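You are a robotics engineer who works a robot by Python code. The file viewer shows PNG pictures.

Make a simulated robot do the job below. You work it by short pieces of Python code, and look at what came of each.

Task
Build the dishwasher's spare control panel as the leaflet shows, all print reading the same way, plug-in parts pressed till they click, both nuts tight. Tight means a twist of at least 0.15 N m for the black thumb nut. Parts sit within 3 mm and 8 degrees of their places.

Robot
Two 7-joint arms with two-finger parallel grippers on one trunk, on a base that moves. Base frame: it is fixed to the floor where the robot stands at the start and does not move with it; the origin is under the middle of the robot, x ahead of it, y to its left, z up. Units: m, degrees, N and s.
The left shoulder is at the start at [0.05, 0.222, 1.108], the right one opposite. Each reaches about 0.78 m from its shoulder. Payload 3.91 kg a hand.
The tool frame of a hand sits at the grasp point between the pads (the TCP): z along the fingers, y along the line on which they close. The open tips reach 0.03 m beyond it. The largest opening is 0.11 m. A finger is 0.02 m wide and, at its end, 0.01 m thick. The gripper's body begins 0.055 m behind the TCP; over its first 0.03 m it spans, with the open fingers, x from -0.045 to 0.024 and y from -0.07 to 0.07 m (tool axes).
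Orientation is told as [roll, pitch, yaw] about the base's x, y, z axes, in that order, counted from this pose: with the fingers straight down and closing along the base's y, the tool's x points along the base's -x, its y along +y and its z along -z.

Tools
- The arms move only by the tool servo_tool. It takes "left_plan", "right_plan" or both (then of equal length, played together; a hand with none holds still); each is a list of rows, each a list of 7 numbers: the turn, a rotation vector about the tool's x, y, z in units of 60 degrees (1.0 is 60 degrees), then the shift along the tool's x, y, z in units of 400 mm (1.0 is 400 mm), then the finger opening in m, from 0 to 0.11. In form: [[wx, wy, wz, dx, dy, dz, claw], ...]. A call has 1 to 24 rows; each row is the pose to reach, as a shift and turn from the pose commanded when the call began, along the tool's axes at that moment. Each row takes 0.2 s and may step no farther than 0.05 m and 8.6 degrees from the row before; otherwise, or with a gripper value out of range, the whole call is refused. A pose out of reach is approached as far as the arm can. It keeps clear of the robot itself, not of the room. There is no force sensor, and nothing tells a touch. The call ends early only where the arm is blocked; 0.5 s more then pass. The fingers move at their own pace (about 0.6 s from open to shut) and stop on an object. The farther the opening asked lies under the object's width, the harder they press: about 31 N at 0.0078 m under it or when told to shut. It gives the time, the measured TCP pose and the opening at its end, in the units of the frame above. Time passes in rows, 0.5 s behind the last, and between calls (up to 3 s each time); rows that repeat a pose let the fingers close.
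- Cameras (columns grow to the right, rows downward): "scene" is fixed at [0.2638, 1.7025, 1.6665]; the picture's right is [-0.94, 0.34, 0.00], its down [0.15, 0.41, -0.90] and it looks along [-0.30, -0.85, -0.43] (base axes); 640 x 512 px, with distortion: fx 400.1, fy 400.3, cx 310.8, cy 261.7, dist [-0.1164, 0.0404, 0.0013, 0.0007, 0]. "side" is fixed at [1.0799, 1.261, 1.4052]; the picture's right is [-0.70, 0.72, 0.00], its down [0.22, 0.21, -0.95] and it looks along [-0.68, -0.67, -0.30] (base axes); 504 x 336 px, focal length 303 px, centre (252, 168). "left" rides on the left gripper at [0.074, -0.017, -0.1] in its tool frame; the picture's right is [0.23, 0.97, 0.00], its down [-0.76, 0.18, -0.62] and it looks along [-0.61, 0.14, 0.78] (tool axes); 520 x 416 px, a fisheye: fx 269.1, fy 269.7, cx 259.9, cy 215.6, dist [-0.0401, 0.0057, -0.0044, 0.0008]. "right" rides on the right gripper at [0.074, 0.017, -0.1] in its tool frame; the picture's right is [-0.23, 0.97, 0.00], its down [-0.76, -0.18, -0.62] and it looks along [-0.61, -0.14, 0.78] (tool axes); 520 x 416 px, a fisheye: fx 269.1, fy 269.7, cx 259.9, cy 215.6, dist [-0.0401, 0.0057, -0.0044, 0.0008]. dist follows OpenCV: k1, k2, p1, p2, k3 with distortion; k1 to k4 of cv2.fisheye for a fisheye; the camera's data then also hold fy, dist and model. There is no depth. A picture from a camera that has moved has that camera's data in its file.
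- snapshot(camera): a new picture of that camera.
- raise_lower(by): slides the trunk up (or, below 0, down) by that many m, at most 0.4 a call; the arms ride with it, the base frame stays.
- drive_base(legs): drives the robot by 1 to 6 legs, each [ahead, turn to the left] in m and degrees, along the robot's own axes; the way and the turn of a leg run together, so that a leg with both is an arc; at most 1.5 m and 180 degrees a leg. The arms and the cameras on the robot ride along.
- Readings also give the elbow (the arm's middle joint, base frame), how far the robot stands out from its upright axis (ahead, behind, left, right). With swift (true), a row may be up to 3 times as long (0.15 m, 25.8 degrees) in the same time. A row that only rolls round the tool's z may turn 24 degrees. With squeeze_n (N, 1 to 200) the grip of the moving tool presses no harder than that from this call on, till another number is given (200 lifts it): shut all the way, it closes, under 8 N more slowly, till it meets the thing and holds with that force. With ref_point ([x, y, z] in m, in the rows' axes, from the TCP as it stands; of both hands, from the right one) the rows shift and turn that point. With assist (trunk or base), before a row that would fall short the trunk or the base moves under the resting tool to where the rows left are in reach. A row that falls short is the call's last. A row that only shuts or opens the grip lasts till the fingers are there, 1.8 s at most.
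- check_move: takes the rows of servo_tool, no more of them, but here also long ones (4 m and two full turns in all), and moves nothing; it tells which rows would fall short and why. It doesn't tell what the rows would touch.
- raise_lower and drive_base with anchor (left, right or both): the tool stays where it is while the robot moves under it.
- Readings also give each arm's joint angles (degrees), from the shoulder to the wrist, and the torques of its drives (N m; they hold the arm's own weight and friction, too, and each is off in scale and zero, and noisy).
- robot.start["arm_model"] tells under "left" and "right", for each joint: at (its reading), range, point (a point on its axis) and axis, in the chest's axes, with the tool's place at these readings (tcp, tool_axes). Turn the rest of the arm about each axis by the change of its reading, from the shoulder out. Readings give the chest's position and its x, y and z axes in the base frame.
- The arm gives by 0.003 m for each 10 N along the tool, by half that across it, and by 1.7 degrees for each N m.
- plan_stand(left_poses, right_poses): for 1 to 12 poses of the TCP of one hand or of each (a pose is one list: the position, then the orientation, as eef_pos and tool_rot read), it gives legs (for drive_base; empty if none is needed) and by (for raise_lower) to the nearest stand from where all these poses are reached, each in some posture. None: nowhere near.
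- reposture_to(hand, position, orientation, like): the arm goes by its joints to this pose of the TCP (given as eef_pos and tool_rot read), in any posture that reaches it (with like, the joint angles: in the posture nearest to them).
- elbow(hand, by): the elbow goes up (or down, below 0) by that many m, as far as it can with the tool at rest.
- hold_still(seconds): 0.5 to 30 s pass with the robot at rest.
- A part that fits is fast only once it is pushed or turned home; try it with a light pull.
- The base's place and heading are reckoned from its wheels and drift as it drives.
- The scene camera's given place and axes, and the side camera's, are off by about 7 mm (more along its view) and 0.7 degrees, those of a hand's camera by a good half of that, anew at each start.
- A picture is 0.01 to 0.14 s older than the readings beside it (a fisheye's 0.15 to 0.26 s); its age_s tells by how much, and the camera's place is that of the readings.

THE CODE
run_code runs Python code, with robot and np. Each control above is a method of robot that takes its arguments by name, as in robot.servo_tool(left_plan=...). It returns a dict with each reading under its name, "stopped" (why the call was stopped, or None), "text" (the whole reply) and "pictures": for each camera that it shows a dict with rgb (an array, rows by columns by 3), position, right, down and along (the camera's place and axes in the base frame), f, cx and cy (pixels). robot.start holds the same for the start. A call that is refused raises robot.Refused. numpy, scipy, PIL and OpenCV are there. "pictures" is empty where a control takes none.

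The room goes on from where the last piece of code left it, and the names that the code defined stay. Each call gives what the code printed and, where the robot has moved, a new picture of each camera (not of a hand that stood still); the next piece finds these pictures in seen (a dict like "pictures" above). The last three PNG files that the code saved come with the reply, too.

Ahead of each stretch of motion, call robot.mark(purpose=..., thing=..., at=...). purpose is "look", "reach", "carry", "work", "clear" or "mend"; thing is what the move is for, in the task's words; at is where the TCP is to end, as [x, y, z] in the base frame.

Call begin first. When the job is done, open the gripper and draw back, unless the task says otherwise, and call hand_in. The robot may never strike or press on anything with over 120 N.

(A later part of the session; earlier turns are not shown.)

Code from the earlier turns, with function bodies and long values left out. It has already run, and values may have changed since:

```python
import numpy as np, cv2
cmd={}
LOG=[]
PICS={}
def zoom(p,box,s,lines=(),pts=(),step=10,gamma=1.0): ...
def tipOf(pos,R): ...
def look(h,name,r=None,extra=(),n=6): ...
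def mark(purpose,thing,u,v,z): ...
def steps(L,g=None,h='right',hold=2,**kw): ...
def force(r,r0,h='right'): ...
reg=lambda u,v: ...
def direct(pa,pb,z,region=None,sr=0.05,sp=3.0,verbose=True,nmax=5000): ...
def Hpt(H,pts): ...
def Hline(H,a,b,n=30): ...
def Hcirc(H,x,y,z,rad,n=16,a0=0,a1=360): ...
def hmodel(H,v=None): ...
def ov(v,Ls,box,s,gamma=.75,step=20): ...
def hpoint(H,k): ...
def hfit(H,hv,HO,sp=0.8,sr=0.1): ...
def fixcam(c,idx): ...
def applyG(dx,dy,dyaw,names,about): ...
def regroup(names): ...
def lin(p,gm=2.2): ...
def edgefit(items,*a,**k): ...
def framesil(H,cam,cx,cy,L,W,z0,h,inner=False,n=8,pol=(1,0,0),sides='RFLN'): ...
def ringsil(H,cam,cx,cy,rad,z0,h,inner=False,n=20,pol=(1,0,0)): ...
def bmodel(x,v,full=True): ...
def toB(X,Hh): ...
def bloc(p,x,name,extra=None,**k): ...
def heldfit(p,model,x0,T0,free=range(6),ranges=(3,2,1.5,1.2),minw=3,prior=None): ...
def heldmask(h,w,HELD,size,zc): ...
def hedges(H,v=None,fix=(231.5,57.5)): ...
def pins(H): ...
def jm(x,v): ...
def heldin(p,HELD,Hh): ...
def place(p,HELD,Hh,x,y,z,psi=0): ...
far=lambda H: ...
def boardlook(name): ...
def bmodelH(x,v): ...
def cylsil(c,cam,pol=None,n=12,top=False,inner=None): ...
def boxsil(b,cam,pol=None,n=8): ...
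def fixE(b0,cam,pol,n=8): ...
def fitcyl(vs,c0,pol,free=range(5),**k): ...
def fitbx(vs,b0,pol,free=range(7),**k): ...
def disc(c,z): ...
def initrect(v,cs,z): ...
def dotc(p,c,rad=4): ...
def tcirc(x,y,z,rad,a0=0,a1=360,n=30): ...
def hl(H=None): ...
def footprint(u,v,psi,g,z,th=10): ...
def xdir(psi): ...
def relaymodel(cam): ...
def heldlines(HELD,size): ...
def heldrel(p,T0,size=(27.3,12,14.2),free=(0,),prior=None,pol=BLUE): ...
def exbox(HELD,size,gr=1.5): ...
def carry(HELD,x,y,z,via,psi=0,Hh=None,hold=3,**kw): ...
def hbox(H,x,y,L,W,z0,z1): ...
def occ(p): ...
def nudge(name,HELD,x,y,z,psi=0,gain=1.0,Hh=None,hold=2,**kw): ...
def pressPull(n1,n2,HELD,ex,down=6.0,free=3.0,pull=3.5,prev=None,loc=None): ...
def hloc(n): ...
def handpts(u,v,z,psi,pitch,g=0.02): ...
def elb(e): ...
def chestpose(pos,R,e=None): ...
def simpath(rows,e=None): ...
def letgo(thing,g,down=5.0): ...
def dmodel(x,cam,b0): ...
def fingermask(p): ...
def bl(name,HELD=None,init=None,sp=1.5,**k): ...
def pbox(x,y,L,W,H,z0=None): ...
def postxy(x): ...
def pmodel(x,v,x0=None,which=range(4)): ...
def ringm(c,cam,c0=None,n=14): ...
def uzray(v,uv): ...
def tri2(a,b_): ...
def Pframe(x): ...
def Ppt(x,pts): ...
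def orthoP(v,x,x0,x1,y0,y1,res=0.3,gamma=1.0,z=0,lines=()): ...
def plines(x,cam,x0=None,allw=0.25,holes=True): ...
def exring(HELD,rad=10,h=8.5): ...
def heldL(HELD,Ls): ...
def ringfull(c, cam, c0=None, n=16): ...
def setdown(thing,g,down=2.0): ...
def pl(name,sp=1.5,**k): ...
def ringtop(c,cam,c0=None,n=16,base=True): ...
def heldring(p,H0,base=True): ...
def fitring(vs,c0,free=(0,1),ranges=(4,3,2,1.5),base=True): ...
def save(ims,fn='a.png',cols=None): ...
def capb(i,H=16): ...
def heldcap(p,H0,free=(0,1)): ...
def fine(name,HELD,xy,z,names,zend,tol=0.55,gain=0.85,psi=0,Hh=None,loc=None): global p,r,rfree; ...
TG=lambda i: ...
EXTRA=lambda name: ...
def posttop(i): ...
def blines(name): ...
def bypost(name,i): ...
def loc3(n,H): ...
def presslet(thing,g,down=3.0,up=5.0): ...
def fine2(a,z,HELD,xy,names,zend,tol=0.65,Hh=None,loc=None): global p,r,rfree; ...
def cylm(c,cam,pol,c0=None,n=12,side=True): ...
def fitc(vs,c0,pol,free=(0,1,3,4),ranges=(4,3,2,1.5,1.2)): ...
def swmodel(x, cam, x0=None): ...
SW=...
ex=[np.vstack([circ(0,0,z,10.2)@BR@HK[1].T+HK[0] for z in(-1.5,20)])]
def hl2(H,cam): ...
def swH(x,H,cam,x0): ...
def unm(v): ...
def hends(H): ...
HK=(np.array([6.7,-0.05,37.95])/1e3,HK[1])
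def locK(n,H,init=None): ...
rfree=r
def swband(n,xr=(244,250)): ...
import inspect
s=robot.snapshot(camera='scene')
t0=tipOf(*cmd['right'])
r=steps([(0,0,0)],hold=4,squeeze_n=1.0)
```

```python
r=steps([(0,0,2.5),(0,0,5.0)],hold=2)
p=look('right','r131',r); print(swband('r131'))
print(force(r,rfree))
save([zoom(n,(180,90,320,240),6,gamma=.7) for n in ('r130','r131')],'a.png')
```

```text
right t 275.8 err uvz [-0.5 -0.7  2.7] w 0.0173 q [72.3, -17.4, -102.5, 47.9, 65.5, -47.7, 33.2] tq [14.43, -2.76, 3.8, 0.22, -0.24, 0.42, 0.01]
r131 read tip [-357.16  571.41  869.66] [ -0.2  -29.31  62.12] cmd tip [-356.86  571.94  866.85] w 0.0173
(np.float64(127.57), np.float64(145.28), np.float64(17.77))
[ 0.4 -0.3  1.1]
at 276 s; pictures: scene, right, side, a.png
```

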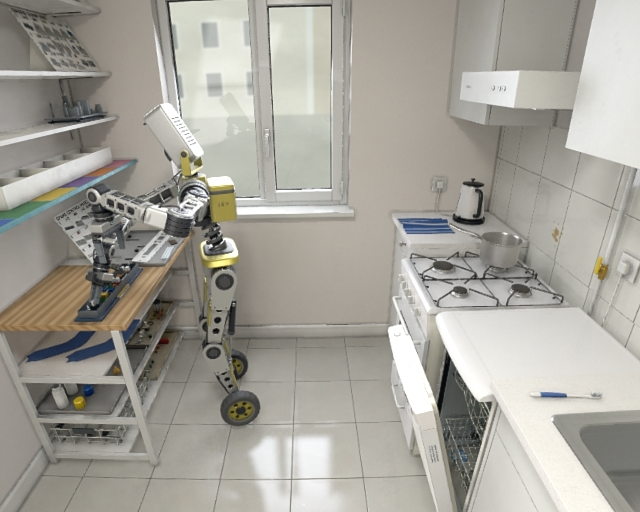

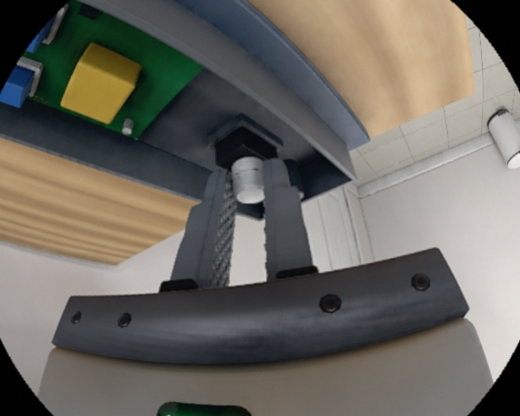

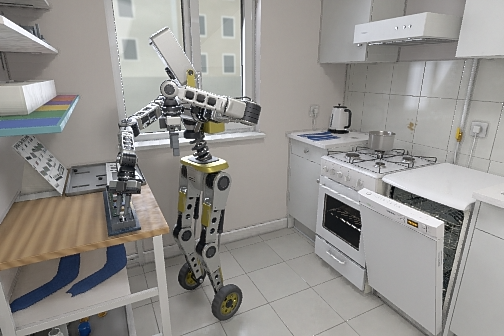

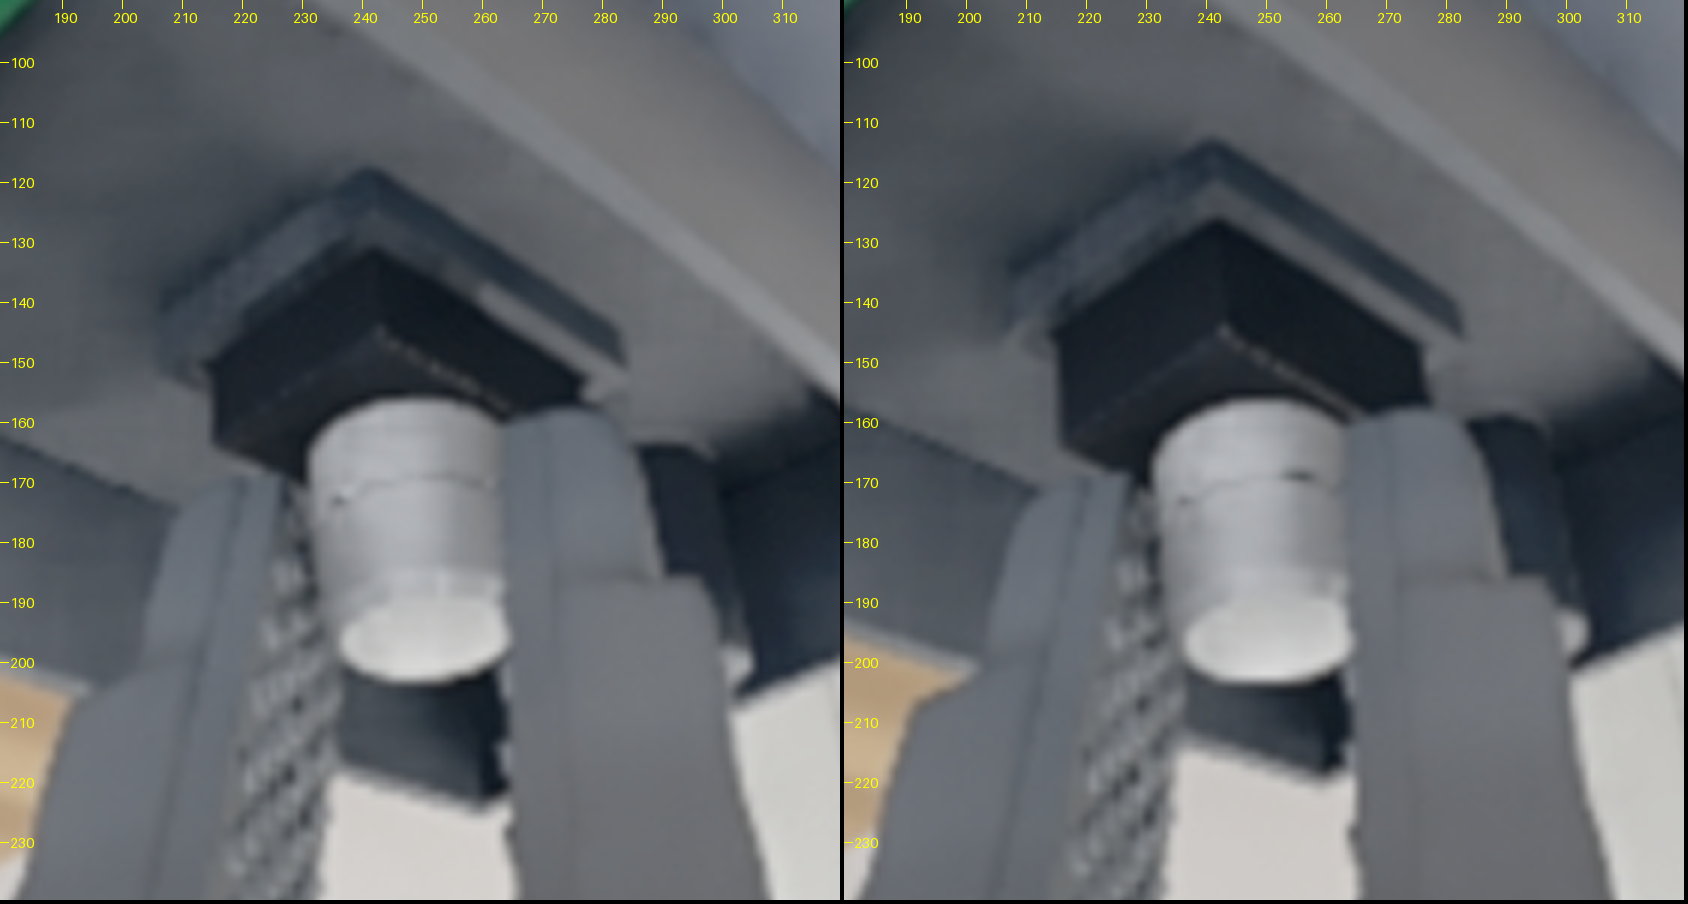

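```python
save([PICS[n]['rgb'] for n in ['r0','l0','r1','r2','r3','r4','r5','l1','r6b']],'a.png',3)
```

```text
at 276 s; pictures: a.png
```

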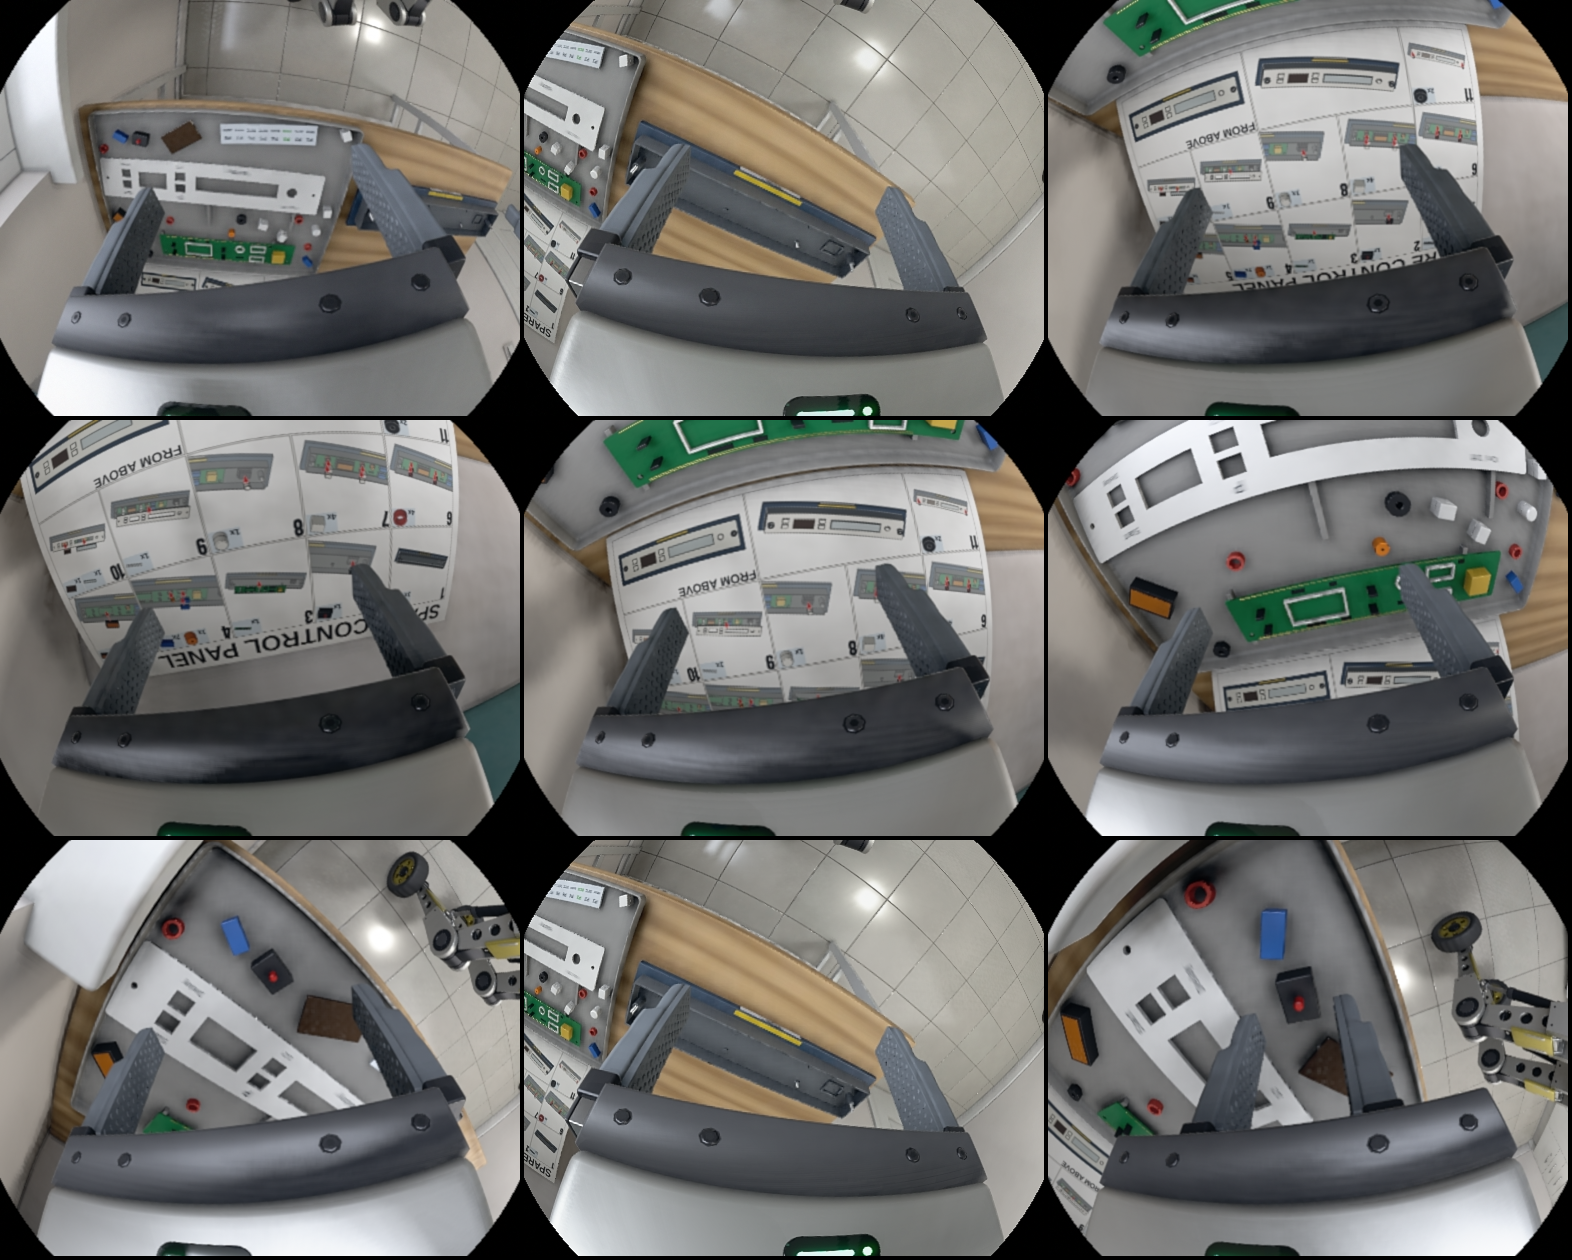

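```python
def rot180(n,box,s):
    im=PICS[n]['rgb'][box[1]:box[3],box[0]:box[2]]
    return cv2.resize(np.ascontiguousarray(im[::-1,::-1]),None,fx=s,fy=s,interpolation=cv2.INTER_LANCZOS4)
save([rot180('r2',(20,0,470,260),4)],'a.png')
save([rot180('r1',(60,20,450,290),4.5)],'b.png')
save([rot180('r3',(70,60,480,300),4.5)],'c.png')
```

```text
at 276 s; pictures: a.png, b.png, c.png
```

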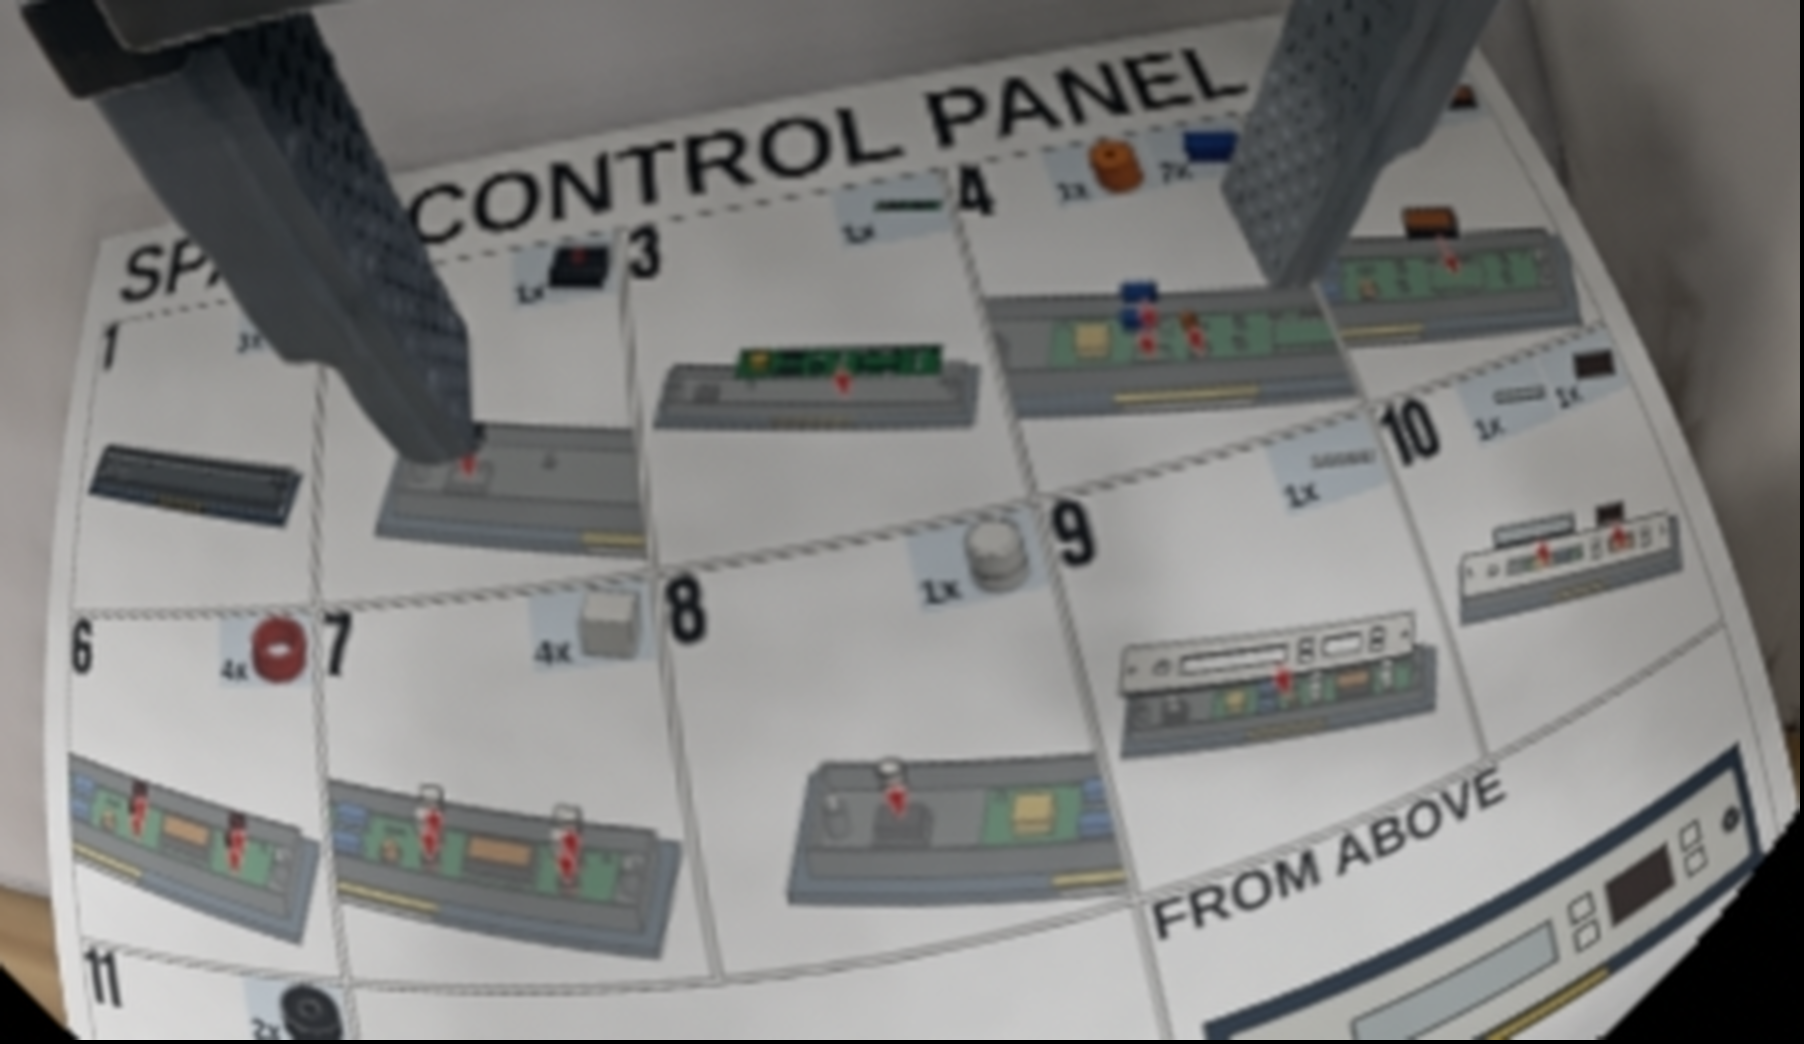

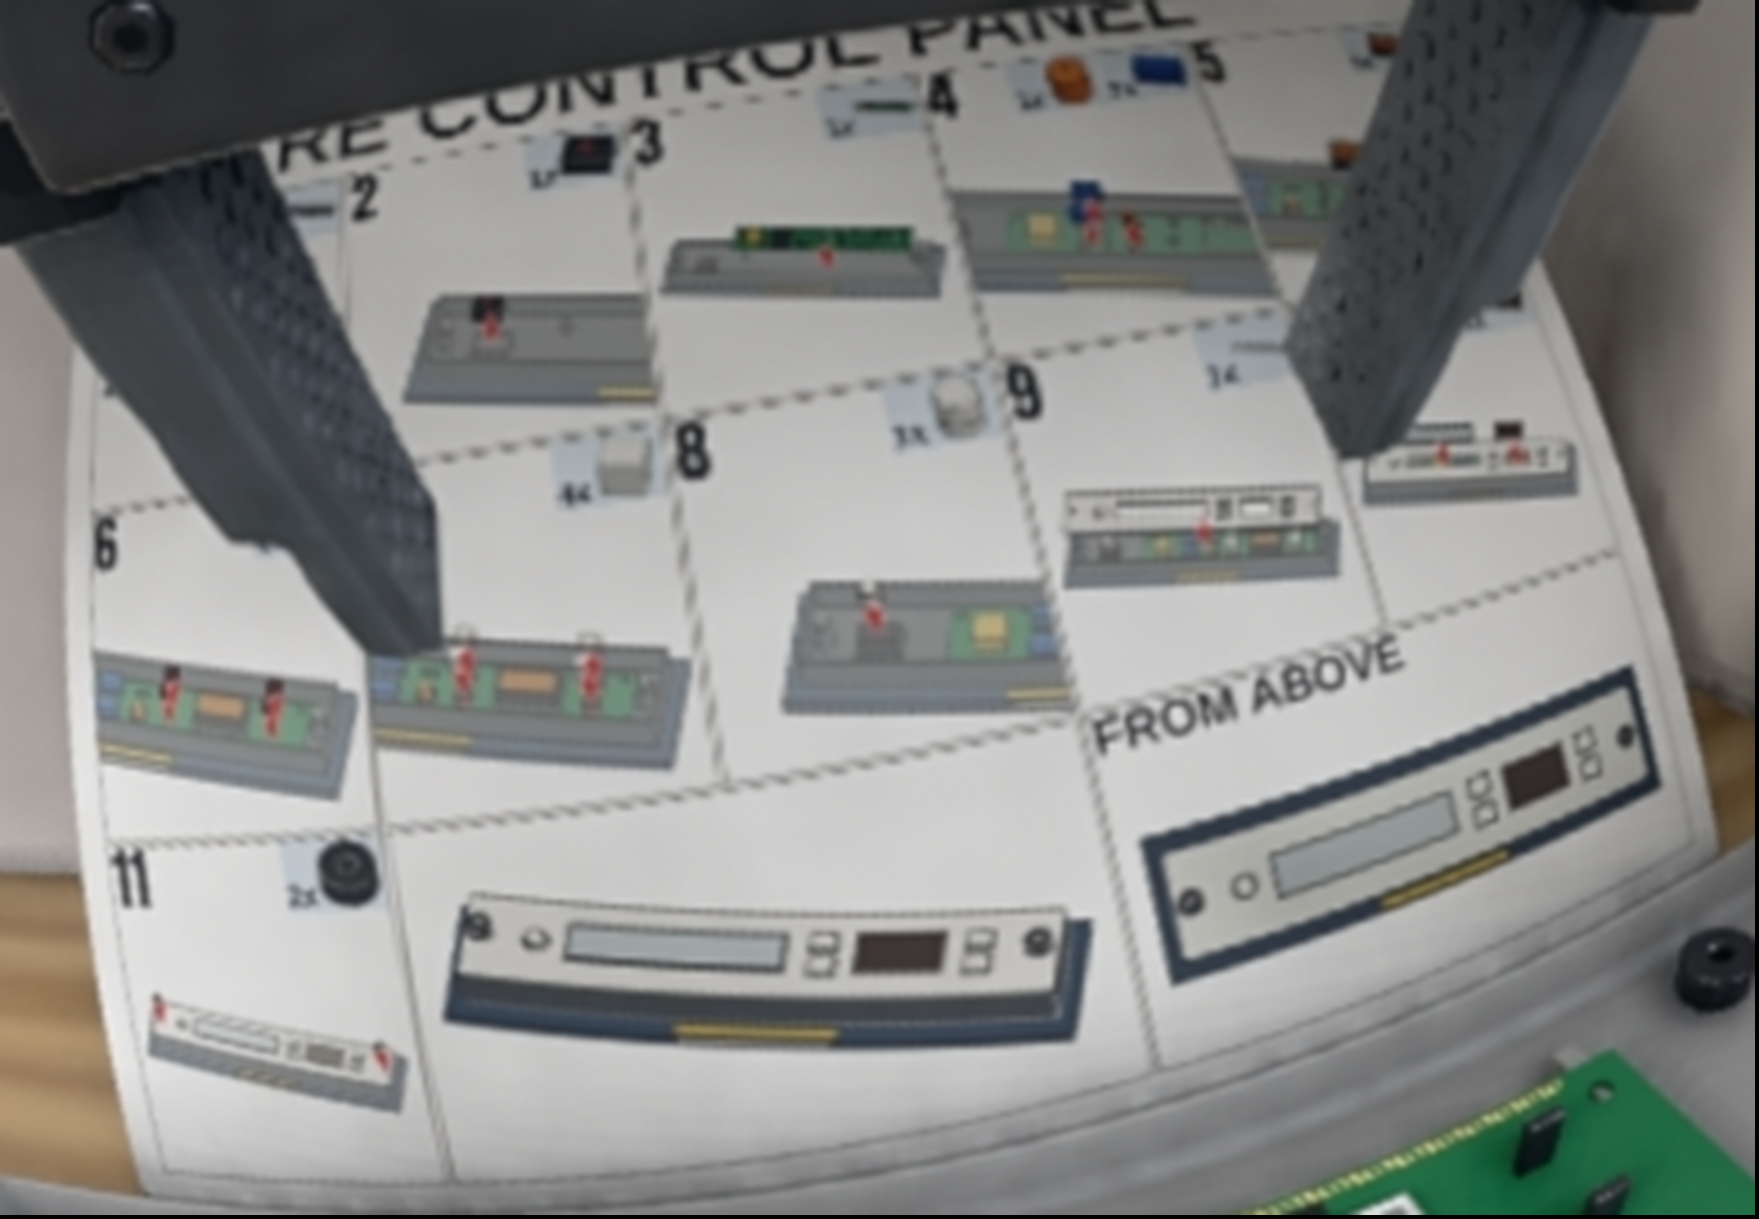

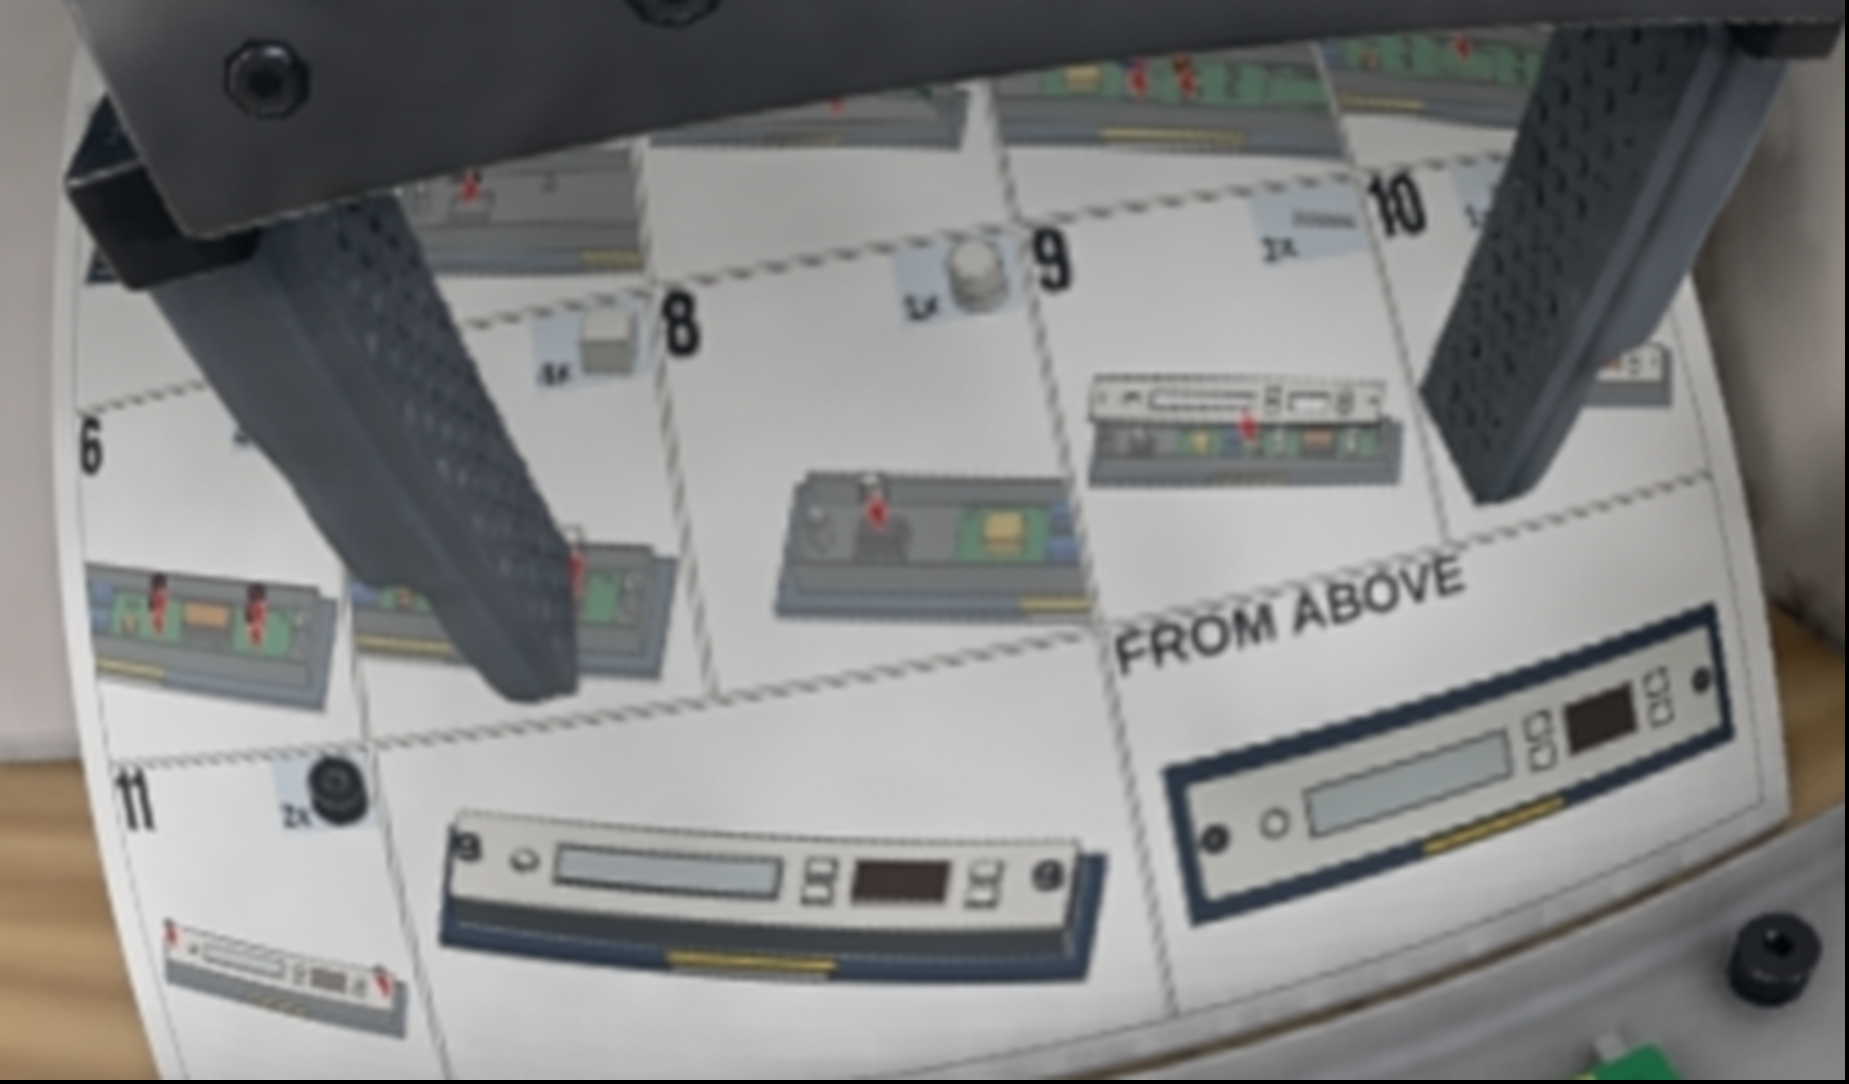

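```python
for n in ['r7','r8','r9','r10','r11','r12','r13','r14','r15','r16','r17_0','r17_1','r18','r19','r20','r21_0','r21_1','r22','r23','r24','r25']+['r%d'%i for i in range(121,132)]:
    p=PICS[n]; rd=p.get('rd',{})
    try: print(n,rd.get('t'),'cmd',tipOf(*p['cmd']).round(1),'read',tipOf(*p['read']).round(1),'w',p.get('w'),'tq',rd.get('right_joint torques'))
    except Exception as e: print(n,'?',e)
print()
for c_,r_ in LOG:
    if 20<r_['t']<75 and c_: print(r_['t'],tipOf(*c_['right']).round(1),r_['right_grip_width'],r_['right_joint torques'])
```

```text
r7 12.9 cmd [461.7 492.9 831.6] read [459.6 492.3 830.6] w 0.0211 tq [5.36, 11.77, 4.82, 1.23, -0.06, 0.0, 0.01]
r8 19.7 cmd [ 91.3 480.2 942. ] read [ 90.9 480.4 941.7] w 0.0211 tq [11.3, 0.48, 5.31, -0.44, -0.06, 0.03, 0.04]
r9 24.7 cmd [-165.5  612.3  941.9] read [-165.8  612.1  941.7] w 0.0211 tq [11.14, 0.41, 5.22, -0.69, -0.02, -0.03, 0.04]
r10 26.3 cmd [-300.  585.  925.] read [-299.5  583.5  925.2] w 0.0211 tq [14.45, -0.44, 5.16, -0.52, -0.15, 0.11, 0.02]
r11 27.4 cmd [-361.  578.  895.] read [-359.4  575.9  896.7] w 0.0211 tq [15.91, 0.1, 5.1, 0.19, -0.06, 0.08, 0.03]
r12 28.9 cmd [-359.8  577.8  852.8] read [-360.3  576.6  851.9] w 0.0211 tq [15.78, -0.65, 4.78, 0.07, 0.05, -0.04, -0.02]
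r13 30.4 cmd [-358.2  577.2  842.8] read [-358.9  575.1  850.5] w 0.0211 tq [9.29, -0.39, 1.4, -0.38, 0.11, 0.2, -0.02]
r14 32.1 cmd [-356.9  576.5  844.3] read [-357.   576.4  850.1] w 0.0211 tq [11.45, -0.26, 2.32, -0.18, -0.1, 0.35, 0.02]
r15 33.2 cmd [-358.4  574.7  845.3] read [-357.8  574.8  850.2] w 0.0211 tq [11.91, -1.78, 2.93, 0.35, 0.39, 0.69, -0.06]
r16 34.1 cmd [-358.   573.3  845.8] read [-358.7  573.7  846.9] w 0.0211 tq [15.11, -1.82, 4.73, 1.21, 0.56, 0.2, 0.07]
r17_0 35.0 cmd [-358.   574.3  840.8] read [-358.   573.7  845.8] w 0.021 tq [12.74, -0.83, 3.24, -0.13, -0.28, 1.37, -0.02]
r17_1 36.1 cmd [-358.   574.3  831.8] read [-357.7  573.8  846.3] w 0.021 tq [5.44, -1.37, -0.13, -1.08, -0.4, 2.16, -0.02]
r18 37.9 cmd [-357.5  574.3  850.3] read [-357.6  574.5  850.2] w 0.022 tq [17.38, -1.41, 5.8, 0.65, 0.34, 0.42, 0.03]
r19 40.1 cmd [-357.5  574.8  850.5] read [-357.5  574.5  850.8] w 0.028 tq [16.23, 0.19, 4.92, 0.38, 0.02, 0.0, 0.03]
r20 40.9 cmd [-357.5  574.8  850.5] read [-357.4  574.7  850.8] w 0.0208 tq [16.1, -0.78, 4.7, 0.4, 0.11, 0.05, 0.03]
r21_0 41.8 cmd [-357.5  575.6  844.5] read [-358.3  574.8  849.9] w 0.0208 tq [12.7, -1.34, 3.26, 0.34, 0.1, 0.59, 0.05]
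r21_1 42.9 cmd [-356.5  575.6  835.5] read [-358.2  573.8  849.7] w 0.0208 tq [5.06, -0.56, -0.57, -0.13, 0.12, 0.64, 0.05]
r22 44.7 cmd [-357.5  575.6  854.5] read [-357.2  574.6  853.3] w 0.0221 tq [19.29, 1.36, 5.74, -0.51, -0.52, -0.05, -0.01]
r23 47.3 cmd [-290.  580.  925.] read [-288.2  581.4  925. ] w 0.0747 tq [15.39, -0.54, 5.45, -0.56, 0.06, -0.07, -0.04]
r24 49.6 cmd [-135.  590.  925.] read [-134.8  590.8  926.5] w 0.0747 tq [10.18, 0.11, 4.99, -1.03, 0.01, -0.04, -0.04]
r25 51.8 cmd [120.4 596.  924.5] read [120.6 596.1 925. ] w 0.0747 tq [10.64, 0.15, 4.85, -0.48, 0.01, 0.0, 0.02]
r121 262.8 cmd [-358.3  571.9  873.2] read [-360.1  572.9  878.2] w 0.0165 tq [13.91, -2.39, 3.89, 0.23, -0.21, 0.42, 0.0]
r122 264.3 cmd [-358.1  572.4  866.2] read [-359.3  572.   869.4] w 0.0165 tq [13.57, -3.07, 3.33, 0.65, -0.08, 0.34, 0.03]
r123 265.4 cmd [-358.1  572.4  855.7] read [-359.8  572.3  867.3] w 0.0165 tq [6.89, -1.59, 0.96, -0.34, 0.49, -0.19, -0.02]
r124 267.4 cmd [-358.1  572.4  868.6] read [-358.   572.5  870.8] w 0.0174 tq [14.35, -2.66, 3.91, 0.36, -0.16, 0.38, -0.03]
r125 268.7 cmd [-358.4  572.4  870.6] read [-359.3  571.4  871.9] w 0.0161 tq [13.74, -3.31, 3.79, 0.26, -0.26, 0.49, 0.06]
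r126 269.8 cmd [-358.7  572.5  863.6] read [-359.4  573.1  871.7] w 0.0161 tq [9.34, -2.29, 1.58, 0.15, 0.16, 0.04, -0.01]
r127 271.3 cmd [-357.2  572.1  866.1] read [-357.9  572.7  869.5] w 0.0161 tq [13.71, -3.22, 3.7, 0.25, -0.23, 0.29, 0.03]
r128 272.0 cmd [-357.5  571.9  863.9] read [-357.8  572.   867.5] w 0.0161 tq [13.11, -2.91, 3.19, 0.65, -0.1, 0.28, 0.04]
r129 273.1 cmd [-356.9  571.9  853.9] read [-358.5  571.5  864.6] w 0.0167 tq [6.25, -1.71, 0.56, -0.01, 0.71, -0.62, 0.0]
r130 274.9 cmd [-356.9  571.9  861.9] read [-357.9  571.1  864.4] w 0.0178 tq [12.17, -2.95, 2.93, -0.19, -0.09, 0.03, 0.03]
r131 275.8 cmd [-356.9  571.9  866.9] read [-357.2  571.4  869.7] w 0.0173 tq [14.43, -2.76, 3.8, 0.22, -0.24, 0.42, 0.01]

26.3 [-300.  585.  925.] 0.0211 [14.45, -0.44, 5.16, -0.52, -0.15, 0.11, 0.02]
27.4 [-361.  578.  895.] 0.0211 [15.91, 0.1, 5.1, 0.19, -0.06, 0.08, 0.03]
28.9 [-359.8  577.8  852.8] 0.0211 [15.78, -0.65, 4.78, 0.07, 0.05, -0.04, -0.02]
30.4 [-358.2  577.2  842.8] 0.0211 [9.29, -0.39, 1.4, -0.38, 0.11, 0.2, -0.02]
32.1 [-356.9  576.5  844.3] 0.0211 [11.45, -0.26, 2.32, -0.18, -0.1, 0.35, 0.02]
33.2 [-358.4  574.7  845.3] 0.0211 [11.91, -1.78, 2.93, 0.35, 0.39, 0.69, -0.06]
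34.1 [-358.   573.3  845.8] 0.0211 [15.11, -1.82, 4.73, 1.21, 0.56, 0.2, 0.07]
35.0 [-358.   574.3  840.8] 0.021 [12.74, -0.83, 3.24, -0.13, -0.28, 1.37, -0.02]
36.1 [-358.   574.3  831.8] 0.021 [5.44, -1.37, -0.13, -1.08, -0.4, 2.16, -0.02]
36.9 [-357.5  574.3  845.8] 0.0211 [15.87, -2.01, 5.53, 0.06, 0.21, 0.89, -0.06]
37.9 [-357.5  574.3  850.3] 0.022 [17.38, -1.41, 5.8, 0.65, 0.34, 0.42, 0.03]
38.9 [-357.5  574.3  846. ] 0.022 [14.73, -1.22, 4.38, 1.1, 0.45, 0.22, 0.03]
40.1 [-357.5  574.8  850.5] 0.028 [16.23, 0.19, 4.92, 0.38, 0.02, 0.0, 0.03]
40.9 [-357.5  574.8  850.5] 0.0208 [16.1, -0.78, 4.7, 0.4, 0.11, 0.05, 0.03]
41.8 [-357.5  575.6  844.5] 0.0208 [12.7, -1.34, 3.26, 0.34, 0.1, 0.59, 0.05]
42.9 [-356.5  575.6  835.5] 0.0208 [5.06, -0.56, -0.57, -0.13, 0.12, 0.64, 0.05]
43.6 [-357.5  575.6  849.5] 0.0208 [16.03, 1.53, 4.7, -0.07, -0.27, -0.35, 0.02]
44.7 [-357.5  575.6  854.5] 0.0221 [19.29, 1.36, 5.74, -0.51, -0.52, -0.05, -0.01]
47.3 [-290.  580.  925.] 0.0747 [15.39, -0.54, 5.45, -0.56, 0.06, -0.07, -0.04]
49.6 [-135.  590.  925.] 0.0747 [10.18, 0.11, 4.99, -1.03, 0.01, -0.04, -0.04]
53.5 [240. 750. 910.] 0.0797 [12.66, 1.45, 5.1, 0.24, -0.1, 0.09, 0.06]
54.8 [356. 748. 880.] 0.0797 [10.7, 1.77, 4.87, 0.01, -0.13, -0.05, 0.03]
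56.6 [350.6 748.1 835.7] 0.0709 [10.67, 2.41, 4.92, -0.53, -0.05, -0.01, -0.02]
57.8 [351.6 748.1 835.4] 0.06 [9.59, 3.0, 4.31, 0.17, 0.06, 0.12, -0.01]
59.4 [351.6 733.1 887.4] 0.06 [10.04, 1.99, 5.43, -0.43, 0.01, 0.06, 0.0]
62.5 [-84.4 582.3 903.5] 0.06 [14.11, 0.3, 5.81, 0.22, 0.0, 0.2, -0.03]
63.9 [-86.5 581.5 859.4] 0.06 [15.11, -0.02, 5.8, 0.56, 0.01, 0.08, 0.02]
64.8 [-87.9 581.7 856.9] 0.06 [14.04, -0.57, 5.63, 0.25, -0.07, 0.17, 0.0]
65.9 [-88.3 581.7 850.9] 0.06 [13.86, 0.02, 5.37, 0.34, -0.02, -0.11, -0.18]
67.0 [-88.3 581.7 843.4] 0.06 [11.76, -0.31, 3.55, 0.53, -0.17, 0.31, -0.11]
68.1 [-88.3 581.7 835.4] 0.0601 [6.53, -0.27, 0.12, -0.51, -0.35, 0.92, -0.14]
68.8 [-88.3 581.7 845.9] 0.06 [13.95, 0.97, 5.94, 0.44, 0.13, -0.37, -0.22]
69.9 [-88.3 581.7 849.9] 0.0608 [14.04, 0.82, 5.17, 0.51, 0.03, -0.46, -0.03]
70.8 [-88.3 581.7 843.4] 0.0611 [12.26, -0.11, 3.74, -0.15, -0.02, -0.25, -0.09]
72.5 [-88.3 581.7 903.4] 0.0499 [14.23, -0.69, 5.24, -0.49, -0.05, 0.04, -0.02]
at 276 s; pictures: none, as the robot has not moved
```

```python
save([zoom(n,(170,70,330,230),3.8,gamma=.6,step=20) for n in ['r17_1','r18','r19','r20','r21_1','r22']],'a.png',3)
save([zoom(n,(170,70,330,230),3.8,gamma=.6,step=20) for n in ['r122','r123','r124','r125','r129','r131']],'b.png',3)
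for n in ['r121','r122','r123','r124','r125','r126','r127','r128','r129','r130','r131']: print(n,swband(n))
```

```text
r121 (np.float64(115.86), np.float64(128.37), np.float64(12.57))
r122 (np.float64(126.24), np.float64(139.88), np.float64(13.7))
r123 (np.float64(128.05), np.float64(142.12), np.float64(14.15))
r124 (np.float64(125.68), np.float64(142.94), np.float64(17.35))
r125 (np.float64(122.12), np.float64(143.11), np.float64(20.87))
r126 (np.float64(123.09), np.float64(142.97), np.float64(20.0))
r127 (np.float64(126.3), np.float64(142.82), np.float64(16.65))
r128 (np.float64(128.0), np.float64(142.93), np.float64(14.95))
r129 (np.float64(131.56), np.float64(144.43), np.float64(12.95))
r130 (np.float64(132.3), np.float64(145.62), np.float64(13.42))
r131 (np.float64(127.57), np.float64(145.28), np.float64(17.77))
at 276 s; pictures: a.png, b.png
```

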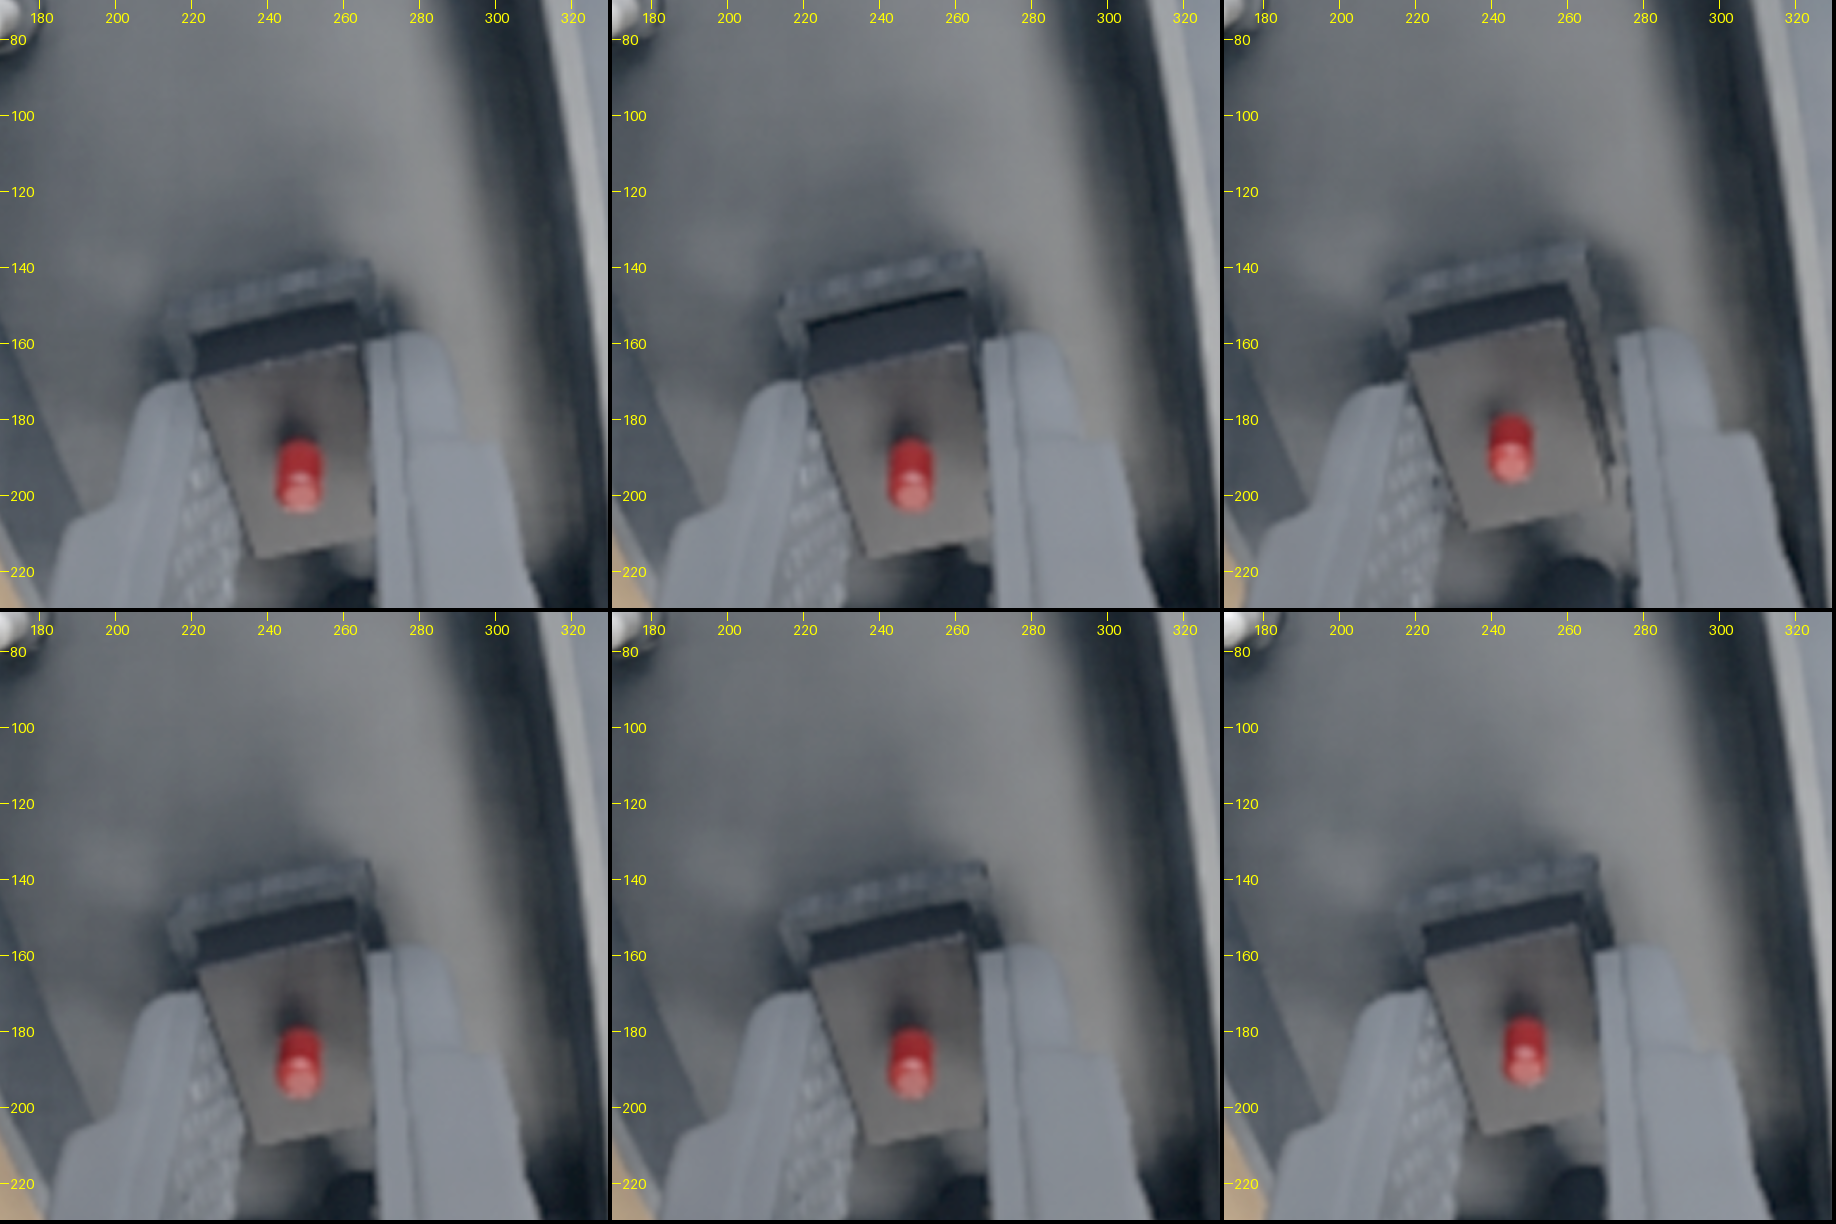

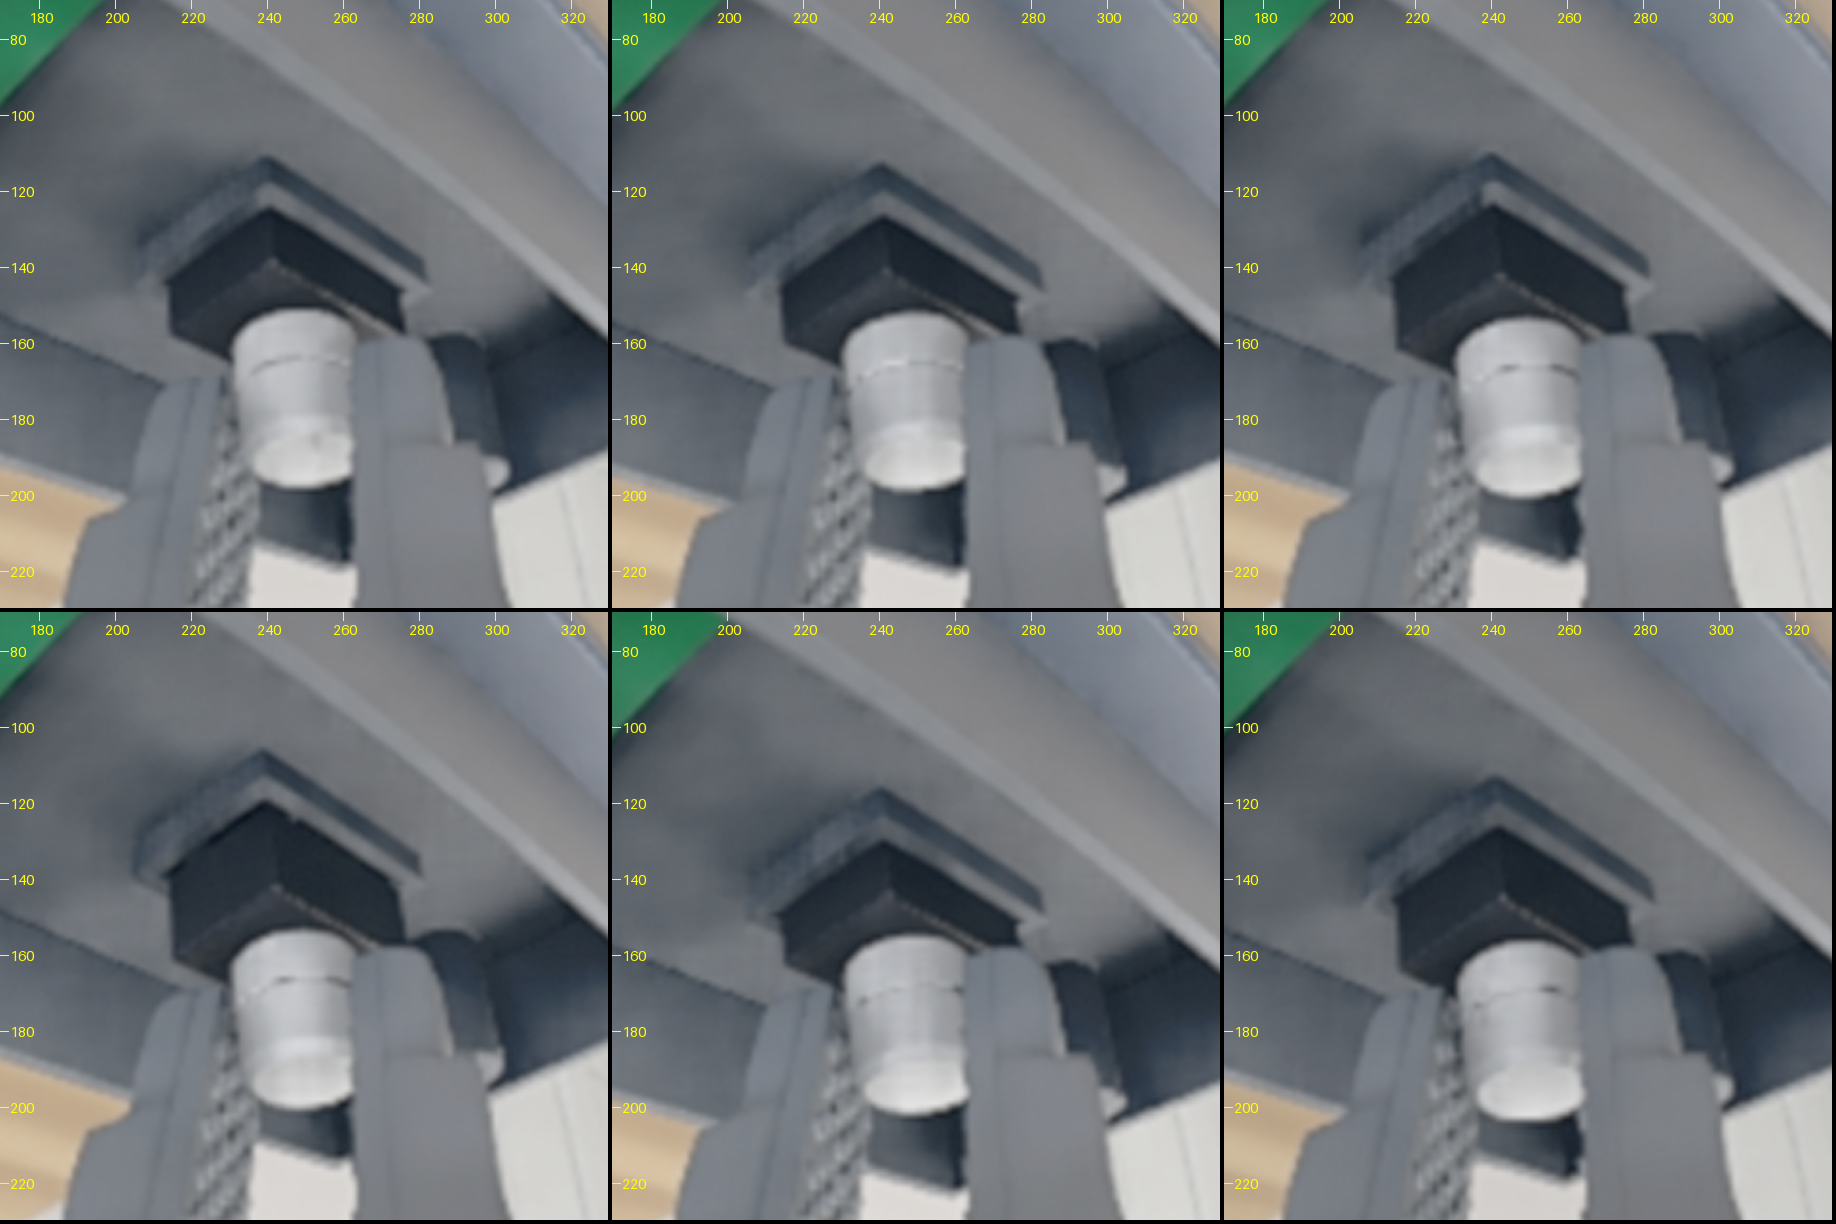

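```python
t0=tipOf(*cmd['right']); mark('mend','switch',t0[0],t0[1],t0[2]-2)
r=steps([(0,0,0),(0,0,0),(0,0,6),(0,0,16),(0,0,22),(0.2,0,20),(0.4,-0.1,12),(0.5,-0.2,6),(0.5,-0.2,4)],hold=2,squeeze_n=200)
p=look('right','r132',r); print(swband('r132'))
print(SW)
save([zoom(n,(180,90,320,240),6,gamma=.7) for n in ('r131','r132')],'a.png')
```

```text
right t 278.1 err uvz [-2.   0.6  3.7] w 0.0165 q [72.5, -17.1, -101.5, 48.5, 65.1, -48.5, 33.0] tq [14.1, -2.61, 3.95, 0.28, -0.21, 0.43, 0.01]
r132 read tip [-358.21  572.83  874.34] [ -0.17 -29.36  62.14] cmd tip [-356.36  571.74  870.85] w 0.0165
(np.float64(119.58), np.float64(145.52), np.float64(25.97))
[-358.1832  571.5652    2.      856.6422   29.       21.        2.3049    7.0922]
at 278 s; pictures: scene, right, side, a.png
```

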